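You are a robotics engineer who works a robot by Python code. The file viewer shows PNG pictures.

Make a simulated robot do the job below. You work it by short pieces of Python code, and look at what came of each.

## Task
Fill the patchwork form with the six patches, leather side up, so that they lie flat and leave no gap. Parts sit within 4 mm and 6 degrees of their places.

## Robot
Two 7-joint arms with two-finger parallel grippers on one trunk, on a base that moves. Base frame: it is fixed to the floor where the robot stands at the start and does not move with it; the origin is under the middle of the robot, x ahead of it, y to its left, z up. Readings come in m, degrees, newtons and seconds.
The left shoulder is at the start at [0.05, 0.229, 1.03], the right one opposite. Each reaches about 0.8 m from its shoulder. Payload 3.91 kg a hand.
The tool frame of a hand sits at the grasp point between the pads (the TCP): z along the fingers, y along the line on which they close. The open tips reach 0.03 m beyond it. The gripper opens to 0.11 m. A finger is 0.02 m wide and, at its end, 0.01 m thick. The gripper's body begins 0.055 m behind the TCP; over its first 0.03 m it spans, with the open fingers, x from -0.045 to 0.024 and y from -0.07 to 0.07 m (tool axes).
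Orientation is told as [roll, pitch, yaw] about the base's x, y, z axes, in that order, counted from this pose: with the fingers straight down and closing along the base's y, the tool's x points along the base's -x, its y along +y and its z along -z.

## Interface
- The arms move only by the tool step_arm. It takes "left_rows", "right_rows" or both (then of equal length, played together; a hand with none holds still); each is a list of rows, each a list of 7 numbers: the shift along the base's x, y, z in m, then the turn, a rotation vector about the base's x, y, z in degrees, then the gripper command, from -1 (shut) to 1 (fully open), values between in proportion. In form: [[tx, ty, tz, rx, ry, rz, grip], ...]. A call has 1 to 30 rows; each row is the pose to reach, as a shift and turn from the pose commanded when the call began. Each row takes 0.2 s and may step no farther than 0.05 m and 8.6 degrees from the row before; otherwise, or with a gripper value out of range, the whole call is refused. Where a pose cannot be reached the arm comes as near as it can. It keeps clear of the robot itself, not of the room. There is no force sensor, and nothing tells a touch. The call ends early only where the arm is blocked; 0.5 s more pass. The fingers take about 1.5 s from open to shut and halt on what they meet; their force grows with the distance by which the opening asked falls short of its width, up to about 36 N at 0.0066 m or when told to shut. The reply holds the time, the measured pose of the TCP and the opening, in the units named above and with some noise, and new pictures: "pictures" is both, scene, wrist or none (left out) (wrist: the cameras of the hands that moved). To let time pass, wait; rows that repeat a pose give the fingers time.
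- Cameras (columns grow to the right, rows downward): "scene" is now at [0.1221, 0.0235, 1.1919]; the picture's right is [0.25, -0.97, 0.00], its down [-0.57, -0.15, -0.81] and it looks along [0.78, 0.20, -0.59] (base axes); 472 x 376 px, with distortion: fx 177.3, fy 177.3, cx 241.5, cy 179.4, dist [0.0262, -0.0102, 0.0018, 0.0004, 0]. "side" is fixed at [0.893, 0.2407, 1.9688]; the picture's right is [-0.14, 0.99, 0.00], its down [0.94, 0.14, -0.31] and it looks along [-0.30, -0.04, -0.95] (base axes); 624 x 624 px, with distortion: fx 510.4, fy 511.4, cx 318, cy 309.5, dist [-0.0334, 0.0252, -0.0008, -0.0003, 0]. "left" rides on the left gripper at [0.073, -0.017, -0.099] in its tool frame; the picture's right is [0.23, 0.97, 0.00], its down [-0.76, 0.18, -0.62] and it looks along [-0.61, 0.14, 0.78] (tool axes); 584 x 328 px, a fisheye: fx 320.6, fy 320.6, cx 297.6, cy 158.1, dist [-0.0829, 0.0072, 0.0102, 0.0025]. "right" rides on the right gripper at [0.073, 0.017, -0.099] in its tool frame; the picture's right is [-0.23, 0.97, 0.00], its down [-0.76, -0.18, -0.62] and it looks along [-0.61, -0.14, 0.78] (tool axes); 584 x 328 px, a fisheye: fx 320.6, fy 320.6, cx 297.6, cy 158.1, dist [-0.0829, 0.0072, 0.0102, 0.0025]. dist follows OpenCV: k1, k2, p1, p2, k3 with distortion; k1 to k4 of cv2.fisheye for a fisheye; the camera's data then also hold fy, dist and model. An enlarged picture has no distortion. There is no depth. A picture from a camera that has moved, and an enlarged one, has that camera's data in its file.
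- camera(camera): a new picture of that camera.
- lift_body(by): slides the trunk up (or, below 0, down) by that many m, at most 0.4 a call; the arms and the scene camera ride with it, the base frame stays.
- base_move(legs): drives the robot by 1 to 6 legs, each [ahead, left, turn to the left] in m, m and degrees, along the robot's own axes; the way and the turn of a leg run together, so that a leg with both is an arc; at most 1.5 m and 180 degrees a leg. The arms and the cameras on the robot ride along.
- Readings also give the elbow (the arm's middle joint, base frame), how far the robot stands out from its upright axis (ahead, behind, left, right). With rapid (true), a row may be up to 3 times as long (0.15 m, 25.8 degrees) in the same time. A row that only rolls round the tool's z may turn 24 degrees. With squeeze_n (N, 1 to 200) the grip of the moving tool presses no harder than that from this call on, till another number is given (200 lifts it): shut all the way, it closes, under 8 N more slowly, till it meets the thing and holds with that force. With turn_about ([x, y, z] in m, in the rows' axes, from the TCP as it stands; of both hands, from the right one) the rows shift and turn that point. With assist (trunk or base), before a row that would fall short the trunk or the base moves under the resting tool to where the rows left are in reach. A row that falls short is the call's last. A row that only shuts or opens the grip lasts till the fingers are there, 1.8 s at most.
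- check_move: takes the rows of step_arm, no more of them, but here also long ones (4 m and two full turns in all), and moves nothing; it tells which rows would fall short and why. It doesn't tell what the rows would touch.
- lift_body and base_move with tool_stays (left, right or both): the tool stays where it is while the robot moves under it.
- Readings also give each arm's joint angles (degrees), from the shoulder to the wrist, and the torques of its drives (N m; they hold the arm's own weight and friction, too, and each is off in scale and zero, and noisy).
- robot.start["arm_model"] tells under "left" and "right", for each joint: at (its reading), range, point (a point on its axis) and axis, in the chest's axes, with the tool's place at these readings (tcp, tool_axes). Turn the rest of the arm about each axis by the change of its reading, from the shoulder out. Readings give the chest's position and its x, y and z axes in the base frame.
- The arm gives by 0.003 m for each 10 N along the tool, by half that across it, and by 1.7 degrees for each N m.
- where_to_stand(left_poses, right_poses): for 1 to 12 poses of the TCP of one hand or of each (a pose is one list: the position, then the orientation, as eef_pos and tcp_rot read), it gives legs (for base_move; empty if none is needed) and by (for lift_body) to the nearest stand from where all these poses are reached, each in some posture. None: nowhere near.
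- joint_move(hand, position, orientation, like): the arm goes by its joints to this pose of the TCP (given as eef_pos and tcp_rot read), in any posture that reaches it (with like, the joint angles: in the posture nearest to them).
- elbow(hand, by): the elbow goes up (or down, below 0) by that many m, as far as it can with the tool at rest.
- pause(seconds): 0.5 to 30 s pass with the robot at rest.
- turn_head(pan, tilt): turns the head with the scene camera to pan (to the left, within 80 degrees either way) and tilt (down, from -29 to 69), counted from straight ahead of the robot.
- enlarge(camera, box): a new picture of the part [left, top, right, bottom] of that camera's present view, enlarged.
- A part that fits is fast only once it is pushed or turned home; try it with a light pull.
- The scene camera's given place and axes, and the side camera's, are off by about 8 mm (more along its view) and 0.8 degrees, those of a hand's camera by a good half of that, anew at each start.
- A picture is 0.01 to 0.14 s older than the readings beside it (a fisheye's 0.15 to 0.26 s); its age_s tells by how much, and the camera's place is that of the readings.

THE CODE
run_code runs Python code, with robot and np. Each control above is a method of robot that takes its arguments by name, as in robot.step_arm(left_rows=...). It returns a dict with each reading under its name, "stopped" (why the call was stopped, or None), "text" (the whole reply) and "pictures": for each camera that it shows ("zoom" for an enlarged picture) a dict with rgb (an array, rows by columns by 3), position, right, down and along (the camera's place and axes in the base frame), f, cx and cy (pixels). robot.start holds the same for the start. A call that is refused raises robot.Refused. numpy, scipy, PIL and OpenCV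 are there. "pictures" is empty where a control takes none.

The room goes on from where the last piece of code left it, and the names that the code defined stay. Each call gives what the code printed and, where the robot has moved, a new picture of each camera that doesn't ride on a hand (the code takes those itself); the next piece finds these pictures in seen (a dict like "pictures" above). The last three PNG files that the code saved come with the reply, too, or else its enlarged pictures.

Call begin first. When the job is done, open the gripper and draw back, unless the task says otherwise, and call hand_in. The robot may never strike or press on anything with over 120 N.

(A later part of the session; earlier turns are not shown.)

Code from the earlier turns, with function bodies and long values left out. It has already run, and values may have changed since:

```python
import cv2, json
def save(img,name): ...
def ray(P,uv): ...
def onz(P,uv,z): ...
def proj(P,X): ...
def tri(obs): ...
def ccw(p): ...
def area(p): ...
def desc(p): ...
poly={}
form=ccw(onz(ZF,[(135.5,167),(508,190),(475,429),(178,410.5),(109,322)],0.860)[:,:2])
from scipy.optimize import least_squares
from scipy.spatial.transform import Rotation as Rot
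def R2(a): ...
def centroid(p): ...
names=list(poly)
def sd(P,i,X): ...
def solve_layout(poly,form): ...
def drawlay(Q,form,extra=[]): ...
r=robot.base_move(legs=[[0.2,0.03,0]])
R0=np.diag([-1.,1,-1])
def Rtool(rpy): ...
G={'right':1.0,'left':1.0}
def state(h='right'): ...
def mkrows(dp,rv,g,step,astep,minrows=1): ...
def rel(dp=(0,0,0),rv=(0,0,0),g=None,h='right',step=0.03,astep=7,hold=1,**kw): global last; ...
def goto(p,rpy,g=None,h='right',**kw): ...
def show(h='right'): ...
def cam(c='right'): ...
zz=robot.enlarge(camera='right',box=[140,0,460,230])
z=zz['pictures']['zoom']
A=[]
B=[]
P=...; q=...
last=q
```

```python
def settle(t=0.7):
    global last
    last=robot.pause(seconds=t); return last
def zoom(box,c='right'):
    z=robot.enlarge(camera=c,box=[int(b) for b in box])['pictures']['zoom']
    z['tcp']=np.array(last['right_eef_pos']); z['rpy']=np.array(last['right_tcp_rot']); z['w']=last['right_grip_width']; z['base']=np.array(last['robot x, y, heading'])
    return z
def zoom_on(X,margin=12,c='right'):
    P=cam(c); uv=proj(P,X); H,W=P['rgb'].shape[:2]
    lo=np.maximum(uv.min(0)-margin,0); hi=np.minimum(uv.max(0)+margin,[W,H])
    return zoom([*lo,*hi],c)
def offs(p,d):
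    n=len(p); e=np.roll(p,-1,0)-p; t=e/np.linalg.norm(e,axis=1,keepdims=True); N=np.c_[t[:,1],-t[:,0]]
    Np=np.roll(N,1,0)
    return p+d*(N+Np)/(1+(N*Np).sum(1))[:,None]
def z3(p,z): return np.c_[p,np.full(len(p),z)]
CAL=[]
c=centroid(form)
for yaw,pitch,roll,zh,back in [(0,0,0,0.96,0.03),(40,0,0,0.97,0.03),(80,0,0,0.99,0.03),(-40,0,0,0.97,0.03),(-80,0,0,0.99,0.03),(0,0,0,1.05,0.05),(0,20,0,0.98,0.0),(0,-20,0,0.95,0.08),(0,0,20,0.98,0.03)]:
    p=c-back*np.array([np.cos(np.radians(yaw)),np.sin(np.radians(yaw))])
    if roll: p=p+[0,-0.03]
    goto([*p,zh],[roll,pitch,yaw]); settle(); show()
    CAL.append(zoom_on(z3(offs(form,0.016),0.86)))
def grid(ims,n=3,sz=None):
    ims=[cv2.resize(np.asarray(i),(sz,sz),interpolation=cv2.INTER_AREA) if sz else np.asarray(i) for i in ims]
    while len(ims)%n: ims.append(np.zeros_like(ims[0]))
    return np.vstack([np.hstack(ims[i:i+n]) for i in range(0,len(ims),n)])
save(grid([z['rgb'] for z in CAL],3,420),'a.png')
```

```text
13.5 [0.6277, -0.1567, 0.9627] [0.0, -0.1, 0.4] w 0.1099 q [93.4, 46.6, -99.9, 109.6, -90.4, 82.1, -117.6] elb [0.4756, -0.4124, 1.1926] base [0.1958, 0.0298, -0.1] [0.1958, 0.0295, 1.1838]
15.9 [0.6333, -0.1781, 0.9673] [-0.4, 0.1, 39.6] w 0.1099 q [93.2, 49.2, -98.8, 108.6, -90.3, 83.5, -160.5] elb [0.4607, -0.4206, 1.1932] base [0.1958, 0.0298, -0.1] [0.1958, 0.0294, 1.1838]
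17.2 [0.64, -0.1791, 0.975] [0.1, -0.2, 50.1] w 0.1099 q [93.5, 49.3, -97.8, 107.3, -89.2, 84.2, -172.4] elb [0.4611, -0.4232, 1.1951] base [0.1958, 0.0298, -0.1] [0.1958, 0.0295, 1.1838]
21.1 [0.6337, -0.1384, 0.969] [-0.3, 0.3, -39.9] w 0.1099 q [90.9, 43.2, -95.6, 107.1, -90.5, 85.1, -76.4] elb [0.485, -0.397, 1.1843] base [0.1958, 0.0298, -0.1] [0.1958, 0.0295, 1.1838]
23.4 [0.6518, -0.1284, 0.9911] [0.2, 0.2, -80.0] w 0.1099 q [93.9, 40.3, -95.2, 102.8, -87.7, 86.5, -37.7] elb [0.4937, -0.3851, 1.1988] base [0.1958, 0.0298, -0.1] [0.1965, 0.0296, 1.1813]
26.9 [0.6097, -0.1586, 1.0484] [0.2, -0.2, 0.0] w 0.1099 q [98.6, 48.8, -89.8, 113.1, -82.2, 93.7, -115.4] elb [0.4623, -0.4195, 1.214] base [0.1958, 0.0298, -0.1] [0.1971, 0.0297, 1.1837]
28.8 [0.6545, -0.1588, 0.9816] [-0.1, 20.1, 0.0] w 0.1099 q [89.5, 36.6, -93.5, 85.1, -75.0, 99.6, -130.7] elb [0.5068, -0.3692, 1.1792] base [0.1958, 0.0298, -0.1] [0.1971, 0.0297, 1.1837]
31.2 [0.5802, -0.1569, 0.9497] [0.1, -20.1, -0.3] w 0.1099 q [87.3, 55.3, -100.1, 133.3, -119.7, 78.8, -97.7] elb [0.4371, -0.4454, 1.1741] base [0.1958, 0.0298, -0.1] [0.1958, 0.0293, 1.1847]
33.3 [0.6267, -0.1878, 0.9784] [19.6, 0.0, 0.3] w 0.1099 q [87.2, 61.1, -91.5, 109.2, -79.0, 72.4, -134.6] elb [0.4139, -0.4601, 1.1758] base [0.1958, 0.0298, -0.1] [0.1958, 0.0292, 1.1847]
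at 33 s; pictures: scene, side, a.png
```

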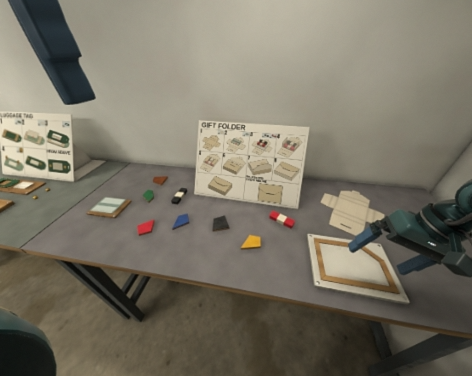

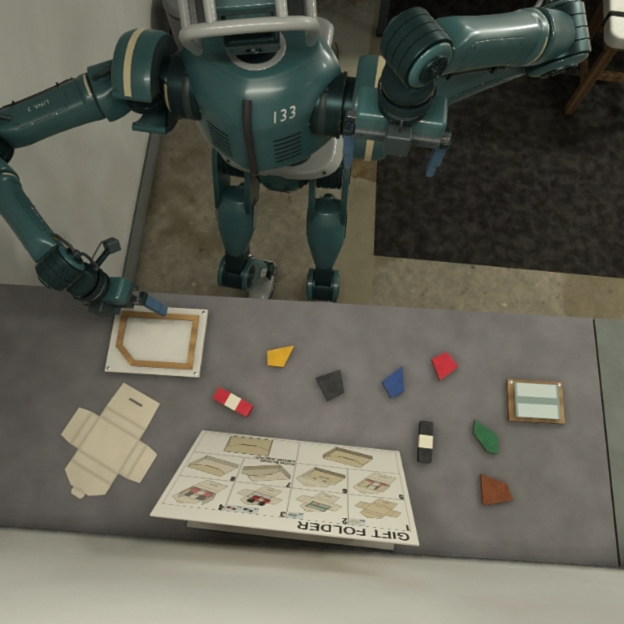

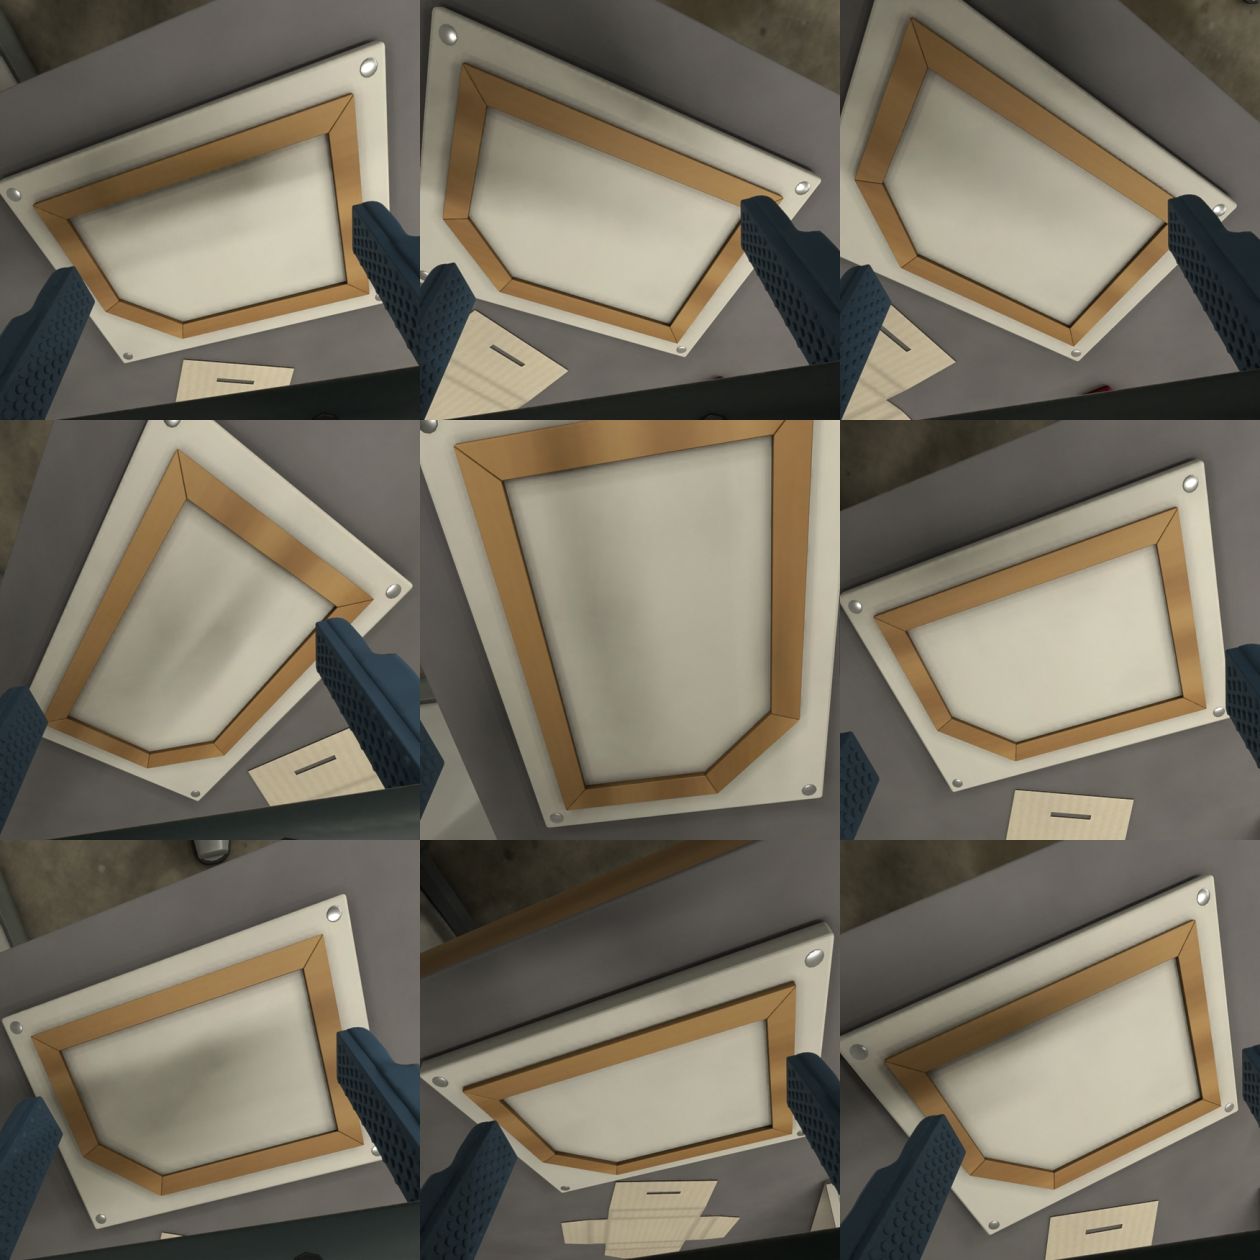

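```python
from scipy.ndimage import map_coordinates, gaussian_filter1d
def corr(P,dx):
    R=np.array([P['right'],P['down'],P['along']]).T
    U,_,Vt=np.linalg.svd(R);R=U@Vt
    Rn=R@Rot.from_rotvec(np.radians(dx[3:6])).as_matrix()
    Pn=dict(P);Pn['position']=P['position']+R@np.array(dx[:3])/1000
    Pn['right'],Pn['down'],Pn['along']=Rn.T
    return Pn
def formpoly(f):
    # f: x,y (near left inner corner, mm), yaw, depth, width, cut x, cut y
    x,y,a,D,W,cx,cy=f[:7]
    L=np.array([[D-cx,-W],[D,-W+cy],[D,0],[0,0],[0,-W]])/1000
    return L@R2(a).T+np.array([x,y])/1000
def rim_edges(P,f):
    # f[7]=top z, f[8]=height, f[9]=rim width; each edge: A,B, direction from wood to board
    inn=formpoly(f);out=offs(inn,f[9]/1000);E=[]
    for k,(p,sg) in enumerate(((inn,-1),(out,1))):
        for i in range(5):
            a,b=p[i],p[(i+1)%5];t=(b-a)/np.linalg.norm(b-a);n=np.array([t[1],-t[0]])*sg
            vis=(P['position'][:2]-a)@n>0
            z=(f[7]-(f[8] if vis else 0))/1000
            E.append((np.r_[a,z],np.r_[b,z],np.r_[n,0]))
    return E
def samp(img,uv):
    return np.stack([map_coordinates(img[...,k],[uv[...,1],uv[...,0]],order=1,mode='nearest') for k in range(3)],-1)
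def iswood(c): return (c[...,0]>1.5*c[...,2])&(c[...,0]>25)&(c[...,1]>0.55*c[...,0])&(c[...,1]<0.9*c[...,0])
def isboard(c): return (c[...,0]<1.35*c[...,2])&(c[...,0]>70)&(c[...,0]>c[...,2])
def find_rim(P,f,rng,ns=14,skip=()):
    img=P['rgb'].astype(float);H,W=img.shape[:2];out=[]
    for k,(A,B,n) in enumerate(rim_edges(P,f)):
        if k in skip: continue
        X=A+(B-A)*np.linspace(0.1,0.9,ns)[:,None];uv=proj(P,X)
        ab=proj(P,[A,B]);t=ab[1]-ab[0];t/=np.linalg.norm(t);nn=np.array([t[1],-t[0]])
        if (proj(P,X[0]+n*0.001)[0]-uv[0])@nn<0: nn=-nn
        s=np.arange(-rng-4,rng+4.01,0.25)
        for u in uv:
            if not(6<u[0]<W-6 and 6<u[1]<H-6): continue
            c=np.mean([samp(img,u+s[:,None]*nn+t*o) for o in (-1.5,0,1.5)],0)
            g=gaussian_filter1d(c[:,2],3,order=1)
            ok=np.zeros(len(s),bool);ok[16:-16]=iswood(c[:-32])&isboard(c[32:])
            g=np.where(ok,g,0);j=np.argmax(g)
            if g[j]>1.5: out.append((k,*(u+s[j]*nn)))
    return np.array(out).reshape(-1,3)
def line_res(P,E,ob):
    if len(ob)==0: return np.zeros(0)
    A=proj(P,[e[0] for e in E]);B=proj(P,[e[1] for e in E]);k=ob[:,0].astype(int)
    t=B-A;t/=np.linalg.norm(t,axis=1,keepdims=True);d=ob[:,1:3]-A[k]
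    return d[:,0]*t[k,1]-d[:,1]*t[k,0]
f0=np.array([604.7,-88.9,4.8,98.2,151.8,33.7,33.7,860,4,14.])
def fit_form(P,f,rngs=(25,12,5),free=(0,1,2)):
    f=f.copy();free=list(free)
    for rg in rngs:
        ob=find_rim(P,f,rg)
        def res(x):
            g=f.copy();g[free]=x;return line_res(P,rim_edges(P,g),ob)
        s=least_squares(res,f[free],loss='soft_l1');f[free]=s.x
    return f,ob,s.fun
OB=[]
for P in CAL:
    f,ob,rr=fit_form(P,f0,(40,20,10),(0,1,2,7)); OB.append(ob); print(f[[0,1,2,7]],len(ob),rr.std())
def bundle(CAL,OB,dx,f,sp=0.3,sr=0.05):
    n=len(CAL)
    def res(x):
        r=[]
        for i,(P,ob) in enumerate(zip(CAL,OB)):
            d=x[16+6*i:22+6*i]
            Pc=corr(P,x[:6]+d); r+=[line_res(Pc,rim_edges(Pc,x[6:16]),ob)/1.0,d/np.array([sp]*3+[sr]*3)]
        r.append(x[:6]/np.array([5,5,5,.5,.5,.5]))
        return np.concatenate(r)
    return least_squares(res,np.r_[dx,f,np.zeros(6*n)],loss='soft_l1')
dx=np.zeros(6);f=f0
for it in range(2):
    s=bundle(CAL,OB,dx,f);dx=s.x[:6];f=s.x[6:16]
    print(dx,f,s.fun.std());
    OB=[find_rim(corr(P,dx+s.x[16+6*i:22+6*i]),f,4) for i,P in enumerate(CAL)]
print(s.x[16:].reshape(-1,6)); print(np.sqrt(np.diag(np.linalg.inv(s.jac.T@s.jac)))[:16])
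```

```text
[609.2334 -96.6845   5.3857 869.586 ] 121 0.6694761664160137
[611.5383 -94.2554   5.4151 868.5164] 136 0.598543322401245
[612.5478 -94.5052   5.2781 869.1624] 137 0.5948339372448566
[607.1434 -96.087    5.3549 868.4627] 136 0.5413274045837824
[606.1246 -95.0752   5.3939 868.3095] 130 0.7968652008271044
[610.9504 -96.2391   5.3313 867.1565] 140 0.5768997566827478
[612.0541 -95.9053   5.2554 867.1909] 133 0.5494090538591181
[608.8977 -96.5893   5.5216 870.0133] 131 0.5772763426671087
[610.199  -97.4681   5.2456 867.8874] 132 0.6478646599084797
[ 3.7428 -5.2804  6.9185 -0.0537 -0.3197  0.4574] [610.3239 -94.1749   4.7956  96.2503 148.3551  33.2709  33.1597 864.6912   3.0614  13.5538] 0.27707849610687524
[ 3.7155 -5.2415  6.8158 -0.0458 -0.3175  0.465 ] [610.3001 -94.1422   4.7912  96.2977 148.4253  33.2904  33.1953 864.661    3.0569  13.5652] 0.27544034701878745
[[ 0.3832  0.3041  0.7762 -0.0191  0.0266  0.0193]
 [-0.2709  0.1723 -0.3778 -0.0213 -0.0434  0.0093]
 [ 0.4603 -0.218   0.142   0.0157  0.0446 -0.0051]
 [ 0.2102  0.6046  0.0383 -0.0637  0.0121  0.0107]
 [-0.2128  0.0675 -0.1268 -0.014  -0.0239  0.0051]
 [-0.0482 -0.2624 -0.1266  0.0232  0.0018  0.0018]
 [-0.1475 -0.0375 -0.8112  0.0042 -0.011  -0.0188]
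 [ 0.0039 -0.3065  0.1011  0.0689 -0.0029  0.0032]
 [-0.104  -0.0888  0.331   0.0093 -0.0051 -0.0238]]
[0.5692 0.594  1.3365 0.0553 0.1559 0.1835 0.4529 0.4873 0.2349 0.5426 0.8328 0.2218 0.2199 0.7706 0.0981 0.0888]
at 33 s; pictures: none, as the robot has not moved
```

```python
c=centroid(formpoly(f))
goto([0.63,-0.15,1.0],0)
for yaw,pitch,roll,zh,back in [(-60,0,0,0.94,0.025),(-120,0,0,0.97,0.03),(-170,0,0,0.95,0.03),(-180,0,0,1.03,0.04),(-220,0,0,0.97,0.03)]:
    p=c-back*np.array([np.cos(np.radians(yaw)),np.sin(np.radians(yaw))])
    goto([*p,zh],[roll,pitch,yaw]); settle(); show()
    CAL.append(zoom_on(z3(offs(formpoly(f),0.02),0.868)))
goto([0.63,-0.15,0.98],-120,g=-1); settle(1.0); show()
FZ=[zoom([240,50,360,170])]
rel(g=-0.2,hold=3);settle();show()
FZ.append(zoom([200,30,400,190]))
save(grid([z['rgb'] for z in CAL[9:]],3,420),'a.png');save(grid([z['rgb'] for z in FZ],2),'b.png')
```

```text
37.7 [0.6507, -0.1401, 0.9381] [0.3, 0.2, -59.9] w 0.1099 q [89.4, 41.5, -99.1, 102.7, -92.6, 80.6, -58.9] elb [0.495, -0.39, 1.1744] base [0.1958, 0.0298, -0.1] [0.1957, 0.0299, 1.1832]
40.5 [0.6791, -0.1361, 0.9704] [0.2, 0.0, -119.9] w 0.1099 q [92.0, 38.2, -96.7, 95.9, -89.1, 84.3, -2.6] elb [0.5015, -0.376, 1.1885] base [0.1958, 0.0298, -0.1] [0.1957, 0.0299, 1.1831]
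43.2 [0.6909, -0.1557, 0.9502] [-0.1, -0.1, -170.2] w 0.1099 q [89.2, 39.5, -96.6, 92.6, -90.8, 82.9, 43.2] elb [0.4966, -0.382, 1.1794] base [0.1958, 0.0298, -0.1] [0.1957, 0.0299, 1.1831]
45.1 [0.7036, -0.1626, 1.0296] [-0.1, 0.2, -179.9] w 0.1099 q [96.2, 39.5, -93.2, 90.2, -85.3, 90.5, 50.5] elb [0.4963, -0.3837, 1.2144] base [0.1958, 0.0298, -0.1] [0.196, 0.0295, 1.1873]
47.6 [0.6848, -0.18, 0.9707] [0.1, 0.0, 140.3] w 0.1099 q [90.6, 43.9, -95.8, 95.2, -90.0, 84.7, 91.0] elb [0.4831, -0.4008, 1.1873] base [0.1958, 0.0298, -0.1] [0.196, 0.0295, 1.1873]
51.9 [0.6301, -0.1508, 0.9804] [0.0, 0.1, -120.2] w 0.0 q [91.4, 45.6, -94.9, 108.6, -90.3, 85.9, 3.1] elb [0.4755, -0.409, 1.1937] base [0.1958, 0.0298, -0.1] [0.196, 0.0295, 1.1876]
54.2 [0.63, -0.1508, 0.9804] [0.0, 0.1, -120.2] w 0.0444 q [91.4, 45.6, -94.9, 108.6, -90.3, 85.9, 3.1] elb [0.4755, -0.409, 1.1937] base [0.1958, 0.0298, -0.1] [0.196, 0.0295, 1.1876]
at 54 s; pictures: scene, side, a.png, b.png
```

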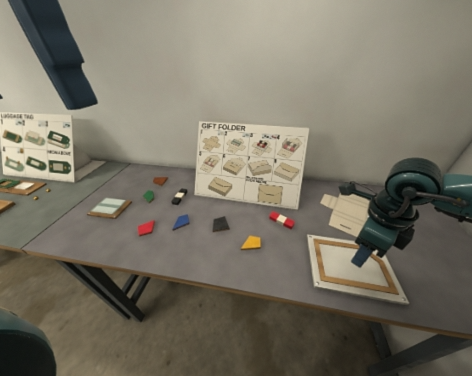

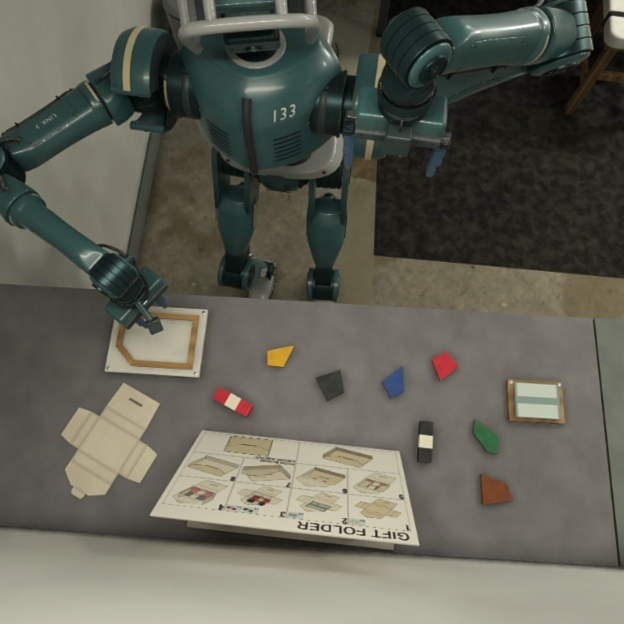

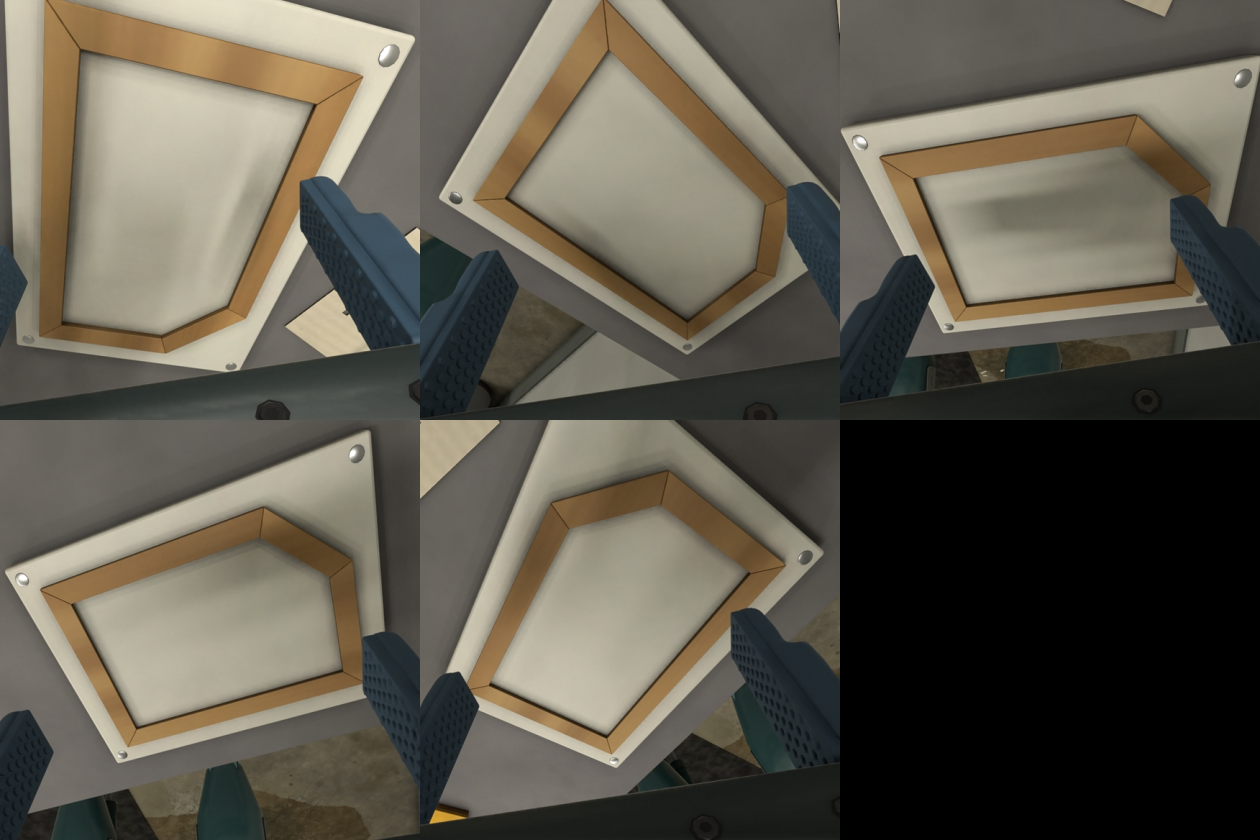

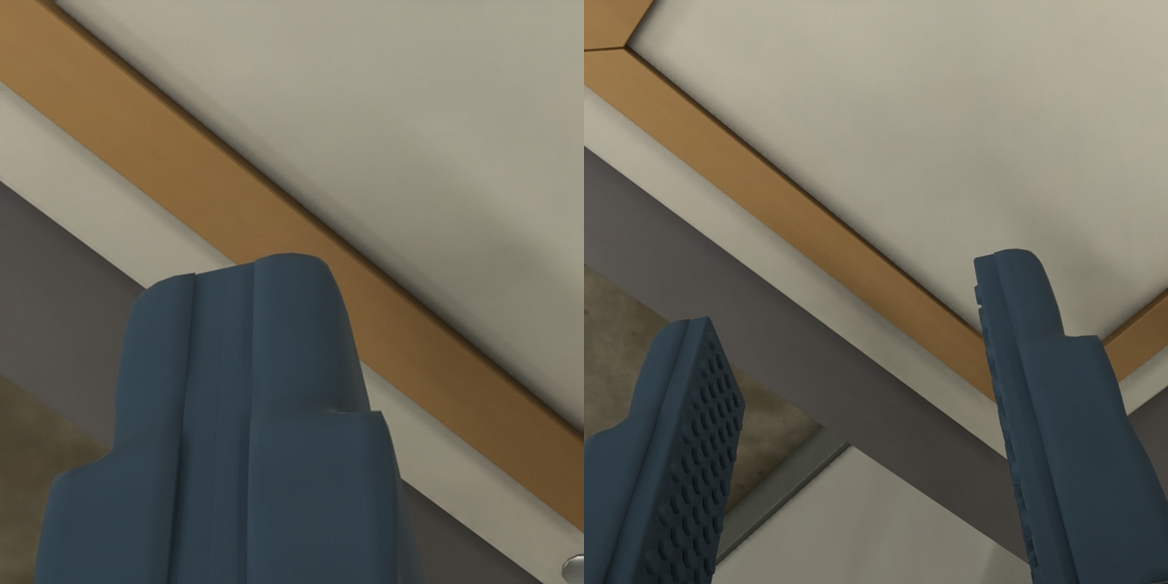

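```python
OB=[]
for P in CAL:
    ff,ob,rr=fit_form(corr(P,dx),f,(20,10,4),(0,1,2,7)); OB.append(ob); print(ff[[0,1,2,7]],len(ob),rr.std())
for it in range(2):
    s=bundle(CAL,OB,dx,f,sp=0.5);dx=s.x[:6];f=s.x[6:16]
    print(dx,f,s.fun.std());
    OB=[find_rim(corr(P,dx+s.x[16+6*i:22+6*i]),f,4) for i,P in enumerate(CAL)]
print(s.x[16:].reshape(-1,6)); print(np.sqrt(np.diag(np.linalg.inv(s.jac.T@s.jac)))[:16])
def toolpts(P,L): return P['tcp']+np.array(L)@Rtool(P['rpy']).T
def drawpoly(im,P,X,colr=(0,255,0),closed=True,th=1):
    uv=proj(P,X); cv2.polylines(im,[np.round(uv*16).astype(np.int32)],closed,colr,th,cv2.LINE_AA,4)
def drawfingers(im,P):
    w=P['w']/2
    for sg in (1,-1):
        drawpoly(im,P,toolpts(P,[[0.01,sg*w,0.0],[0.01,sg*w,0.03],[-0.01,sg*w,0.03],[-0.01,sg*w,0.0]]),(255,0,0),False)
        drawpoly(im,P,toolpts(P,[[0.01,sg*w,0.03],[0.01,sg*(w+0.01),0.03],[0.01,sg*(w+0.01),0.02]]),(255,255,0),False)
ims=[]
for P in FZ+[CAL[0]]:
    im=P['rgb'].copy();drawfingers(im,corr(P,dx));ims.append(im)
save(grid(ims,3),'a.png')
```

```text
[609.353  -94.4903   4.8188 865.0779] 120 0.1859095690027039
[610.0466 -93.7988   4.8776 864.1436] 136 0.14484699116924843
[610.8332 -94.5317   4.7441 864.9829] 137 0.1672722019755779
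[609.63   -93.7493   4.8138 864.1299] 136 0.23803026480460773
[610.5942 -94.1586   4.8157 864.4718] 130 0.21934831949230765
[610.7346 -94.1822   4.7782 864.7658] 140 0.11828422087511657
[610.7394 -94.034    4.7367 863.7891] 133 0.16298052904710106
[610.4381 -94.2898   4.8102 865.2622] 131 0.31547476880474173
[610.2936 -94.0332   4.7043 865.1116] 132 0.20545335353636932
[610.2053 -95.5091   4.8229 863.818 ] 138 0.18258206894873194
[610.4483 -95.054    4.8964 864.021 ] 135 0.6111365015347066
[610.0345 -94.3355   4.8665 864.2362] 118 0.1836746688650482
[610.7848 -94.1231   4.7878 866.9079] 134 0.23910701932591877
[610.2185 -93.8089   4.8185 866.0092] 139 0.4919744361673717
[ 3.5784 -4.7075  3.0663 -0.0531 -0.3015  0.4663] [609.4623 -93.2264   4.8123  97.8125 150.7948  33.8147  33.7234 864.658    3.0259  13.8279] 0.32054335251724875
[ 3.5678 -4.7384  3.0622 -0.0578 -0.3008  0.4752] [609.464  -93.2      4.8008  97.8284 150.8204  33.8196  33.7255 864.6406   3.0341  13.8233] 0.31897801634029793
[[ 0.3926  0.3445  1.0224 -0.004   0.012   0.0096]
 [-0.369   0.2208 -0.2704 -0.0113 -0.0297  0.0106]
 [ 0.5216 -0.1614  0.1934  0.0056  0.0315 -0.017 ]
 [ 0.1669  0.849   0.2025 -0.0329 -0.0016  0.0009]
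 [-0.3082  0.4433 -0.1644 -0.0153 -0.0159  0.0063]
 [-0.1933  0.168  -1.2071 -0.0098 -0.0003 -0.008 ]
 [-0.3081 -0.0953 -0.8927  0.0041 -0.0055 -0.0211]
 [-0.0591 -0.4588  0.1292  0.0464 -0.0065 -0.0009]
 [-0.0771  0.0478  0.3106  0.0011  0.0051 -0.0309]
 [ 0.4506 -0.4469 -0.7434  0.012   0.0097  0.0115]
 [-0.5039  0.1671 -0.4957 -0.0125 -0.0273  0.0179]
 [ 0.0071  0.0333 -0.0201 -0.0039  0.001   0.0196]
 [ 0.1519 -0.416   1.2708  0.0129  0.0135 -0.0027]
 [ 0.2254 -0.9533  0.8727  0.0138  0.009   0.0036]]
[0.5362 0.7577 2.1367 0.0432 0.1527 0.1845 0.5631 0.6641 0.2358 0.8987 1.3829 0.3205 0.3186 1.0728 0.0822 0.131 ]
at 54 s; pictures: a.png
```

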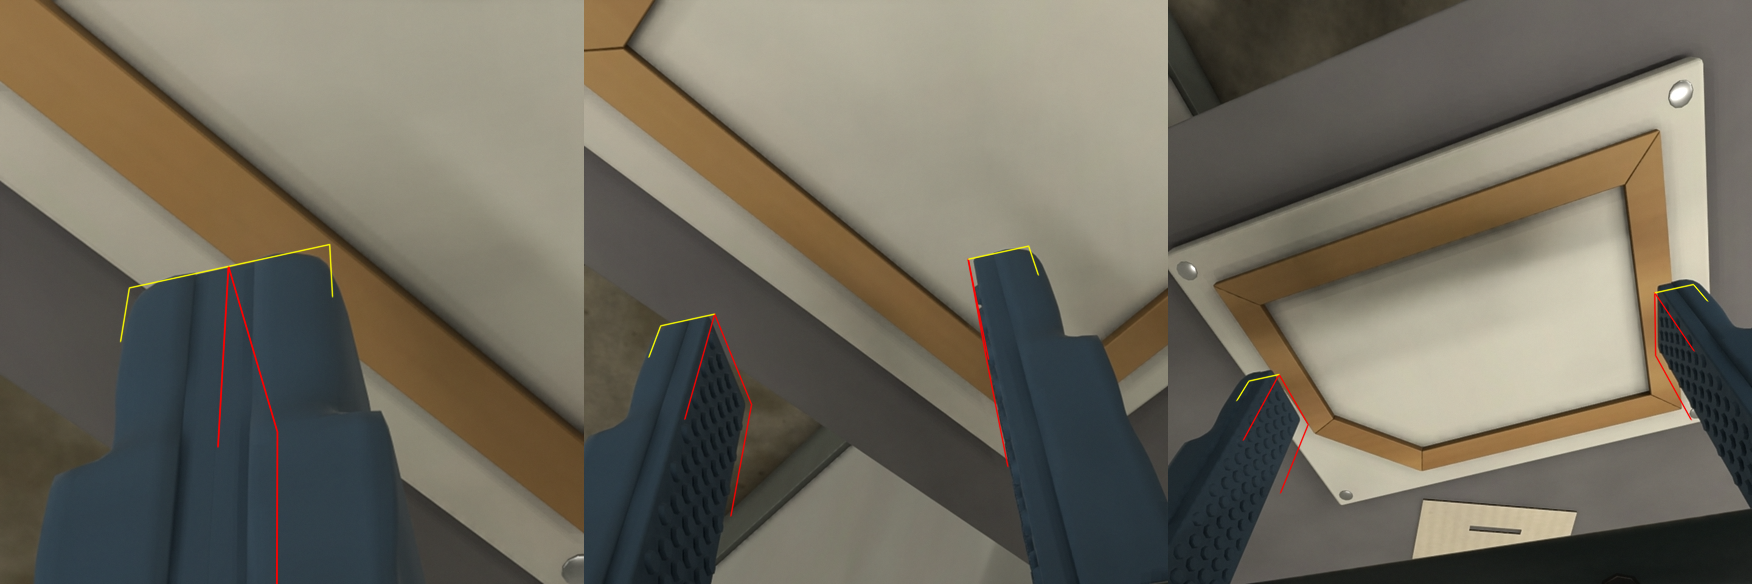

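```python
c=centroid(formpoly(f))
goto([*c,0.93],-60,g=-1); settle(); goto([*c,0.90],-60,step=0.01); settle(); show()
TOUCH=[]
for i in range(12):
    rel([0,0,-0.001],hold=1); settle(0.5)
    P=zoom([130,0,470,220]); TOUCH.append(P)
    ff,ob,rr=fit_form(corr(P,dx),f,(10,4),(0,1,2,7))
    zt=last['right_eef_pos'][2]
    print(i,last['right_eef_pos'],last['right_tcp_rot'],last['right_joint torques'][:4],ff[[0,1,2,7]],'tip over floor',round(zt*1000-30-(ff[7]-f[8]),2),len(ob))
    if i>2 and TOUCH[-3]['tcp'][2]-zt<0.0008: break
rel([0,0,0.03],step=0.01);settle();show()
save(TOUCH[-1]['rgb'],'a.png')
```

```text
58.9 [0.6637, -0.1606, 0.9007] [0.1, -0.1, -59.7] w 0.0001 q [83.0, 42.3, -99.0, 97.8, -97.3, 77.0, -63.7] elb [0.4885, -0.3933, 1.1601] base [0.1958, 0.0298, -0.1] [0.1971, 0.0301, 1.192]
0 [0.664, -0.1617, 0.8989] [0.1, -0.1, -59.7] [11.72, -0.13, 5.19, -0.53] [610.8076 -93.5707   4.8612 865.5389] tip over floor 6.4 102
1 [0.664, -0.1617, 0.899] [0.1, -0.1, -59.7] [11.72, 0.3, 5.23, -0.53] [610.8189 -93.5349   4.8659 865.5805] tip over floor 6.45 102
2 [0.663, -0.1604, 0.8976] [0.1, -0.1, -59.7] [11.77, 0.39, 5.19, -0.7] [611.0001 -93.2761   4.8594 864.9604] tip over floor 5.67 102
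3 [0.6631, -0.1604, 0.8977] [0.1, -0.1, -59.7] [11.69, 0.07, 5.14, -0.62] [611.0114 -93.2316   4.8565 865.017 ] tip over floor 5.72 102
4 [0.6633, -0.1617, 0.8964] [0.1, -0.1, -59.7] [11.85, -0.11, 5.11, -0.52] [609.5628 -92.765    4.7961 864.7935] tip over floor 4.64 101
5 [0.6629, -0.1602, 0.8956] [0.1, -0.1, -59.7] [11.79, 0.2, 5.13, -0.55] [609.1995 -93.7481   4.9027 864.7294] tip over floor 3.9 100
6 [0.6629, -0.1617, 0.8933] [0.1, -0.1, -59.7] [11.72, 0.07, 5.12, -0.53] [609.3741 -92.8618   4.7628 863.8951] tip over floor 2.44 100
7 [0.6639, -0.1615, 0.8928] [0.1, -0.1, -59.7] [11.82, 0.18, 5.13, -0.51] [609.2753 -92.353    4.8    864.5905] tip over floor 1.24 99
8 [0.6642, -0.1613, 0.8932] [0.1, -0.1, -59.7] [11.89, 0.55, 5.17, -0.52] [609.6972 -93.4575   4.8268 863.9888] tip over floor 2.25 100
70.1 [0.6631, -0.1621, 0.9219] [0.1, -0.1, -59.7] w 0.0001 q [84.9, 43.2, -97.7, 99.3, -95.7, 79.5, -63.5] elb [0.4834, -0.3985, 1.1678] base [0.1958, 0.0298, -0.1] [0.1971, 0.0301, 1.192]
at 70 s; pictures: scene, side, a.png
```

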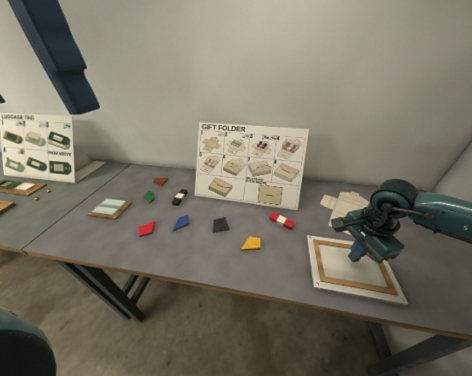

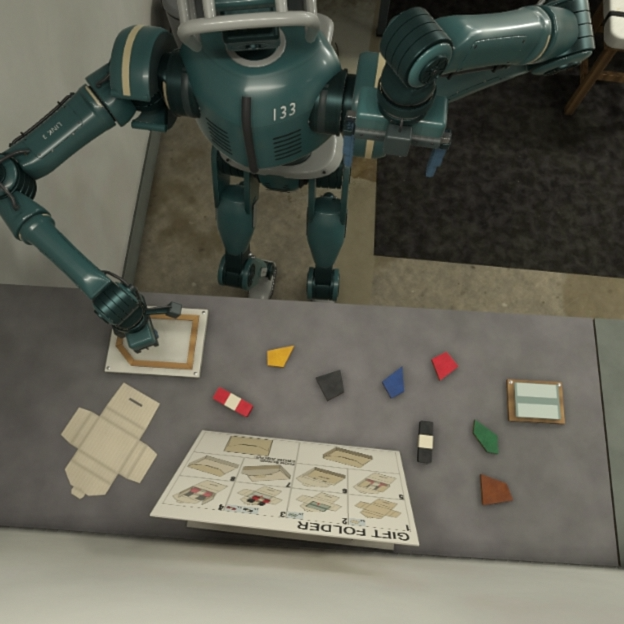

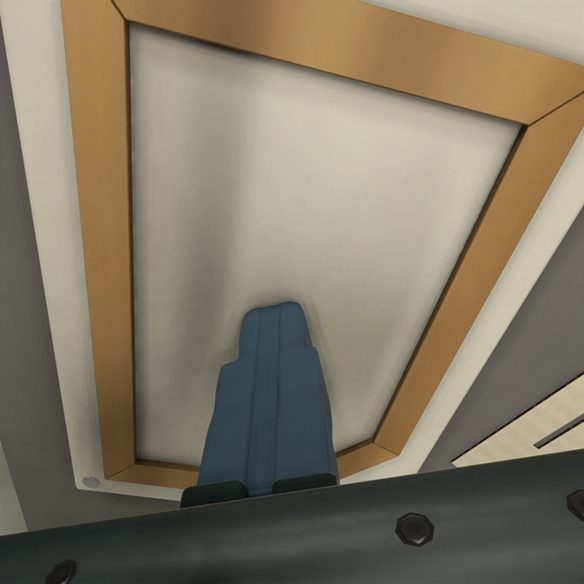

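```python
rel([0,0,-0.027],step=0.005); settle(); show()
t0=last['right_joint torques'][0]
for i in range(9):
    rel([0,0,-0.001],hold=1); settle(0.5)
    P=zoom([130,0,470,220]); TOUCH.append(P)
    ff,ob,rr=fit_form(corr(P,dx),f,(10,4),(0,1,2,7))
    zt=last['right_eef_pos'][2]
    print(i,last['right_eef_pos'],last['right_tcp_rot'],last['right_joint torques'][:4],ff[[0,1,2,7]],'tip over floor',round(zt*1000-30-(ff[7]-f[8]),2),last['chest position'],last['right_joint angles'])
    if t0-last['right_joint torques'][0]>2.0: break
rel([0,0,0.03],step=0.01);settle();show()
```

```text
72.4 [0.6631, -0.1618, 0.8968] [0.1, -0.1, -59.7] w 0.0001 q [84.7, 42.3, -101.1, 98.0, -96.2, 76.0, -63.5] elb [0.4867, -0.3929, 1.1602] base [0.1958, 0.0298, -0.1] [0.1963, 0.0292, 1.1861]
0 [0.6619, -0.162, 0.8951] [0.1, -0.1, -59.7] [11.67, -0.03, 5.13, -0.76] [608.3858 -93.3904   4.8051 865.2025] tip over floor 2.93 [0.1963, 0.0292, 1.1861] [84.7, 42.4, -101.1, 98.3, -96.3, 76.0, -63.4]
1 [0.6623, -0.1616, 0.892] [0.1, -0.1, -59.7] [11.86, 0.11, 5.13, -0.67] [608.7081 -94.0177   4.8453 863.8236] tip over floor 1.21 [0.1963, 0.0292, 1.1861] [84.5, 42.3, -101.2, 98.1, -96.5, 75.8, -63.4]
2 [0.6623, -0.1616, 0.8921] [0.1, -0.1, -59.7] [11.65, 0.22, 5.12, -0.67] [608.6636 -94.1545   4.883  863.8333] tip over floor 1.3 [0.1963, 0.0292, 1.1861] [84.5, 42.3, -101.1, 98.2, -96.5, 75.8, -63.4]
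3 [0.6643, -0.1611, 0.8919] [0.1, -0.1, -59.7] [11.86, -0.01, 5.15, -0.53] [610.2822 -92.8812   4.8273 865.1624] tip over floor -0.23 [0.1963, 0.0291, 1.1861] [84.4, 42.0, -101.2, 97.7, -96.5, 75.7, -63.5]
4 [0.6643, -0.161, 0.8918] [0.1, -0.1, -59.7] [10.5, -0.37, 4.21, -0.84] [610.4322 -92.9316   4.8236 865.1187] tip over floor -0.28 [0.196, 0.0292, 1.1861] [84.3, 42.0, -101.1, 97.6, -96.5, 75.7, -63.6]
5 [0.6643, -0.161, 0.8918] [0.1, -0.1, -59.7] [10.45, -0.14, 4.33, -0.73] [610.4222 -92.9417   4.82   865.1292] tip over floor -0.3 [0.196, 0.0292, 1.1861] [84.3, 42.0, -101.1, 97.6, -96.5, 75.7, -63.6]
6 [0.6643, -0.161, 0.8918] [0.1, -0.2, -59.7] [9.05, -1.25, 3.49, -0.5] [610.3334 -92.978    4.8394 865.1379] tip over floor -0.3 [0.1957, 0.0294, 1.1848] [84.3, 41.9, -101.1, 97.5, -96.5, 75.7, -63.5]
81.2 [0.6638, -0.1595, 0.9184] [0.1, -0.1, -59.7] w 0.0001 q [86.7, 42.7, -99.6, 99.3, -94.5, 78.6, -63.2] elb [0.4842, -0.3967, 1.1671] base [0.1958, 0.0298, -0.1] [0.1967, 0.029, 1.1854]
at 81 s; pictures: scene, side, 163_zoom.png, 166_zoom.png, 169_zoom.png
```

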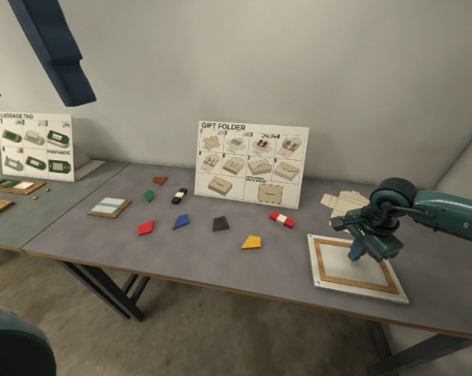

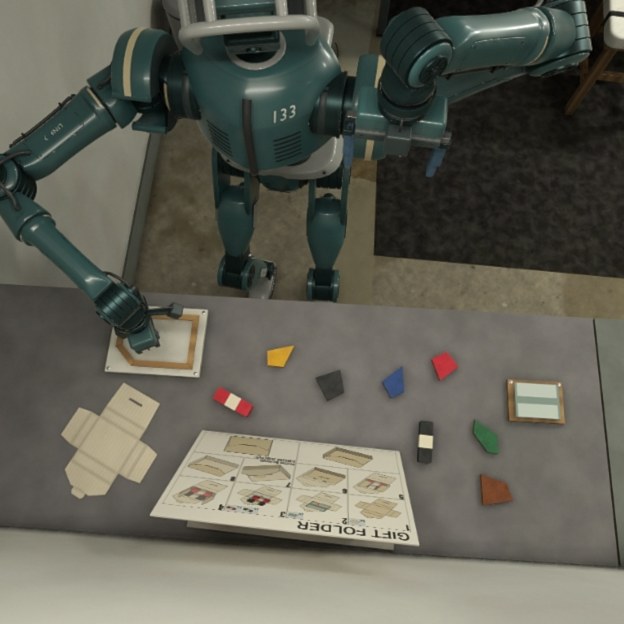

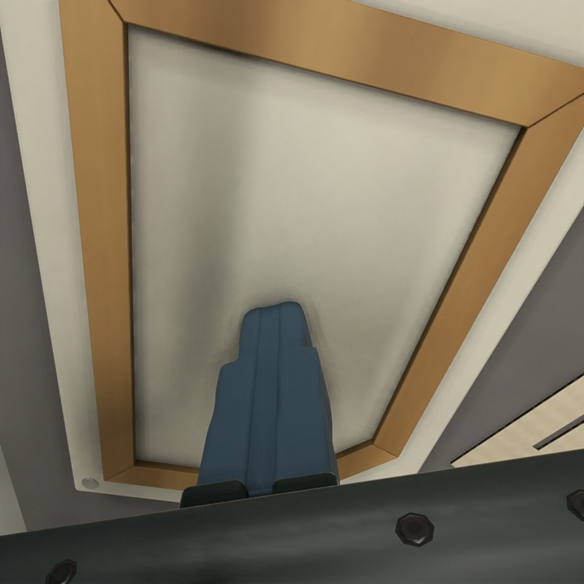

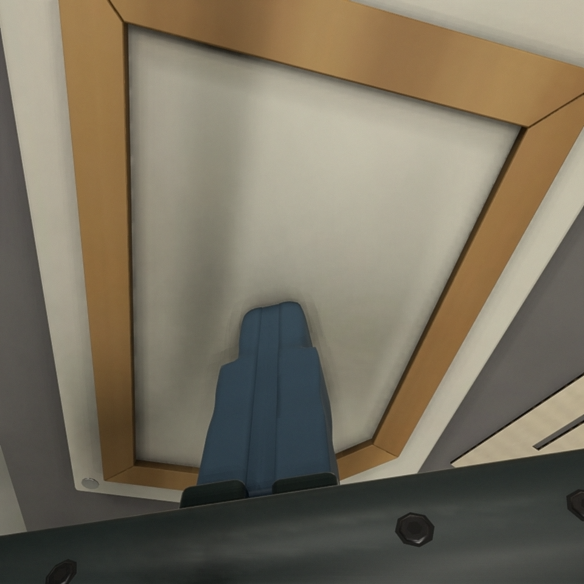

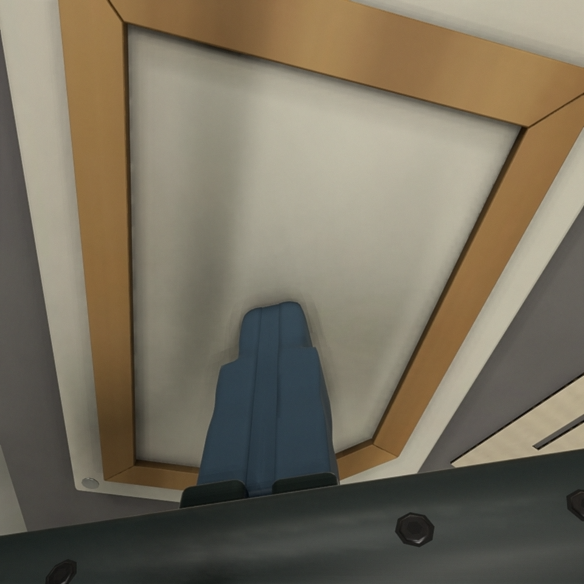

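```python
goto([0.65,-0.14,0.98],-60,g=0.6)
V={n:[] for n in names}
py=poly['yellow']+[0.005,-0.005]; cy_=centroid(py)
for yaw,back,zh in [(-80,0.03,0.94),(-80,0.09,0.92),(0,0.03,0.93),(0,0.09,0.92)]:
    p=cy_-back*np.array([np.cos(np.radians(yaw)),np.sin(np.radians(yaw))])
    goto([*p,zh],yaw); settle(); show()
    V['yellow'].append(zoom_on(z3(offs(py,0.008),0.857)))
save(grid([z['rgb'] for z in V['yellow']],2),'a.png')
```

```text
85.8 [0.6569, 0.1453, 0.9393] [0.3, 0.0, -79.9] w 0.0878 q [86.6, -8.8, -96.9, 63.6, -90.3, 82.6, -27.6] elb [0.5471, -0.1341, 1.1697] base [0.1958, 0.0298, -0.1] [0.1963, 0.0311, 1.188]
87.6 [0.6469, 0.2002, 0.9192] [-0.2, 0.0, -79.8] w 0.0878 q [83.5, -21.0, -97.9, 48.3, -90.6, 82.0, -30.5] elb [0.5267, -0.0713, 1.1521] base [0.1958, 0.0298, -0.1] [0.1963, 0.0311, 1.188]
91.1 [0.632, 0.1157, 0.9293] [0.0, 0.2, -0.1] w 0.0878 q [86.7, -1.8, -98.5, 76.4, -91.1, 81.2, -101.4] elb [0.5548, -0.1716, 1.1662] base [0.1958, 0.0298, -0.1] [0.1963, 0.0311, 1.188]
92.8 [0.5734, 0.118, 0.9186] [0.0, 0.2, -0.1] w 0.0878 q [86.0, -0.4, -100.1, 89.0, -93.7, 80.0, -89.8] elb [0.5549, -0.1773, 1.1603] base [0.1958, 0.0298, -0.1] [0.1963, 0.0311, 1.188]
at 93 s; pictures: scene, side, a.png
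```

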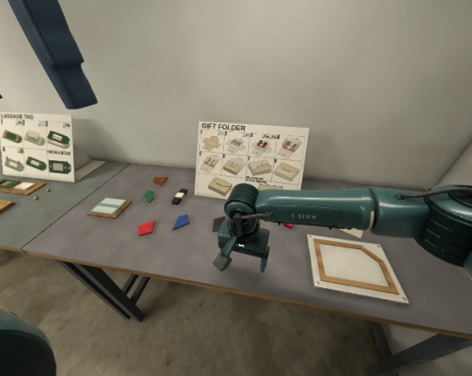

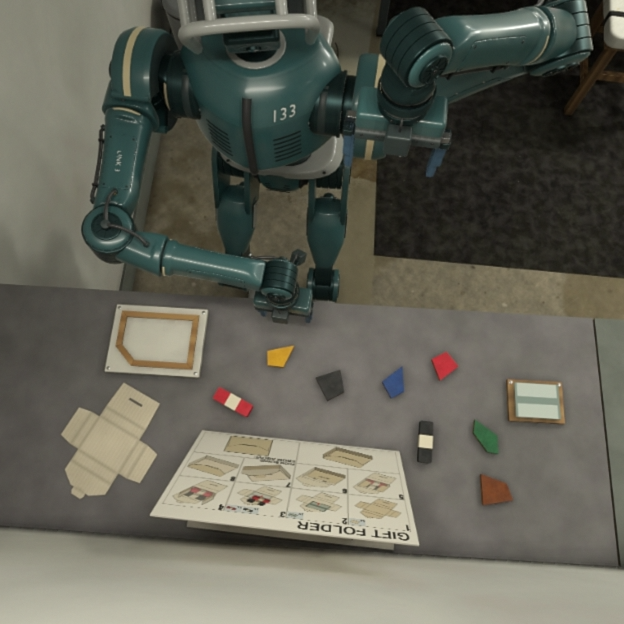

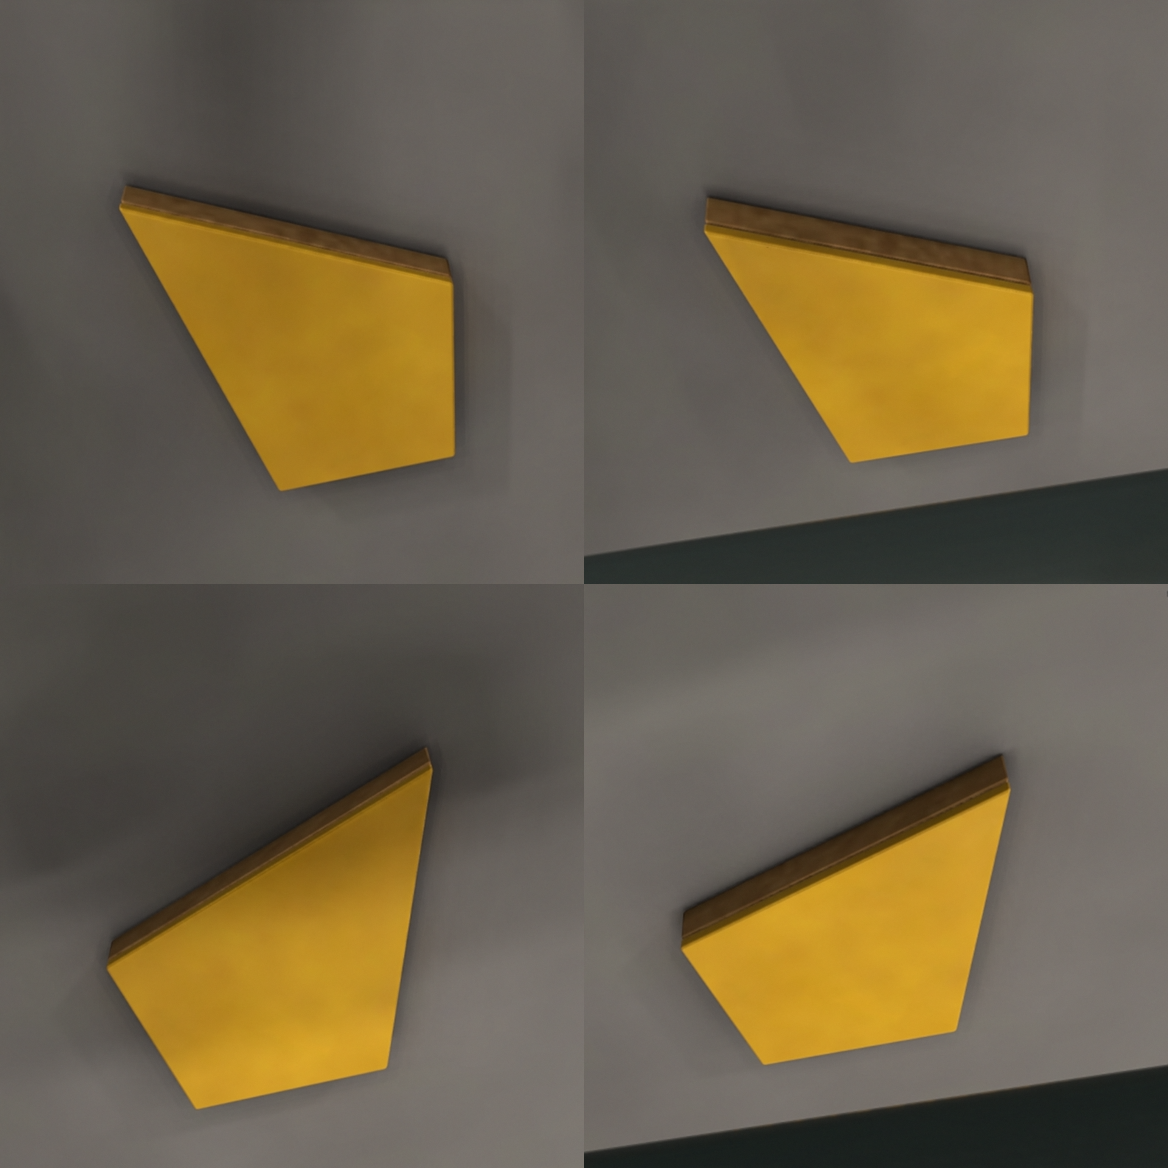

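```python
Y=[corr(P,dx) for P in V['yellow']]
o=584
pts={0:[(455,456),(1028-o,435),(197,1109-o),(764-o,1064-o)],
1:[(453,283),(1032-o,293),(387,1068-o),(957-o,1030-o)],
}
cor={'A':[(455,456),(1028-o,435),(197,1109-o),(764-o,1064-o)],'B':[(453,283),(1032-o,293),(387,1068-o),(957-o,1030-o)],'C':[(119.5,208),(705-o,231),(433,770-o),(1010-o,790-o)],'D':[(280,491),(851-o,463),(107,968-o),(682-o,949-o)]}
T={}
for k,v in cor.items():
    T[k]=tri(list(zip(Y,v)));print(k,T[k])
p=np.array([T[k][0][:2] for k in 'ABCD']);print(desc(p))
for i in range(4):
    for zt in (0.856,0.858,0.86):
        p=onz(Y[i],[cor[k][i] for k in 'ABCD'],zt)[:,:2];print(i,zt,desc(p)[0],desc(p)[1],centroid(p))
for i,k,b in [(1,'C',(708-o,196)),(1,'B',(1026-o,257)),(3,'C',(1002-o,753-o)),(3,'D',(684-o,910-o))]:
    X=onz(Y[i],cor[k][i],0.858)[0]
    zs=np.arange(0,0.015,0.0001);e=np.linalg.norm(proj(Y[i],X-zs[:,None]*[0,0,1])-b,axis=1);print(zs[e.argmin()],e.min())
```

```text
A (array([0.6832, 0.092 , 0.8595]), [np.float64(0.0005789082856581244), np.float64(0.0007683865139425069), np.float64(0.0003774807941330927), np.float64(0.0003759862817233567)])
B (array([0.6824, 0.1265, 0.8594]), [np.float64(0.0005167432018439277), np.float64(0.0005775416838558447), np.float64(0.00023651873369776746), np.float64(0.00027759494192898255)])
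C (array([0.6311, 0.1426, 0.8594]), [np.float64(0.000471963704337089), np.float64(0.0005113311968178828), np.float64(0.0003582044114573384), np.float64(0.00037483967316823515)])
D (array([0.6516, 0.0861, 0.8596]), [np.float64(0.0006147203868361764), np.float64(0.0007369146719157543), np.float64(0.0003251313393740606), np.float64(0.00030820758661708516)])
(array([34.5, 53.8, 60.2, 32.2]), array([ 99.2, 108.9,  52.6,  99.3]), array([ 91.4, 162.6, -70. ,  10.7]))
0 0.856 [35.2 54.8 61.2 32.8] [ 99.1 108.9  52.6  99.4] [0.6605 0.1117]
0 0.858 [34.8 54.2 60.6 32.4] [ 99.1 108.9  52.6  99.4] [0.6605 0.113 ]
0 0.86 [34.4 53.5 59.9 32. ] [ 99.1 108.9  52.6  99.4] [0.6605 0.1142]
1 0.856 [35.8 55.1 62.3 33. ] [ 99.1 109.2  52.6  99.1] [0.6603 0.1087]
1 0.858 [35.4 54.4 61.5 32.6] [ 99.1 109.2  52.6  99.1] [0.6602 0.1108]
1 0.86 [34.9 53.7 60.7 32.2] [ 99.1 109.2  52.6  99.1] [0.6602 0.113 ]
2 0.856 [35.1 54.9 61.5 32.8] [ 99.3 109.1  52.5  99.1] [0.6622 0.1132]
2 0.858 [34.7 54.2 60.8 32.4] [ 99.3 109.1  52.5  99.1] [0.661  0.1135]
2 0.86 [34.3 53.5 60.1 32. ] [ 99.3 109.1  52.5  99.1] [0.6598 0.1137]
3 0.856 [35.4 54.9 61.6 32.7] [ 99.3 108.8  52.5  99.4] [0.6635 0.1126]
3 0.858 [34.9 54.2 60.8 32.3] [ 99.3 108.8  52.5  99.4] [0.6614 0.1129]
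3 0.86 [34.5 53.5 60.  31.9] [ 99.3 108.8  52.5  99.4] [0.6593 0.1132]
0.0086 0.11599779080244482
0.008700000000000001 0.8890483797346194
0.009000000000000001 0.07612778240043058
0.0091 0.8488152570449242
at 93 s; pictures: none, as the robot has not moved
```

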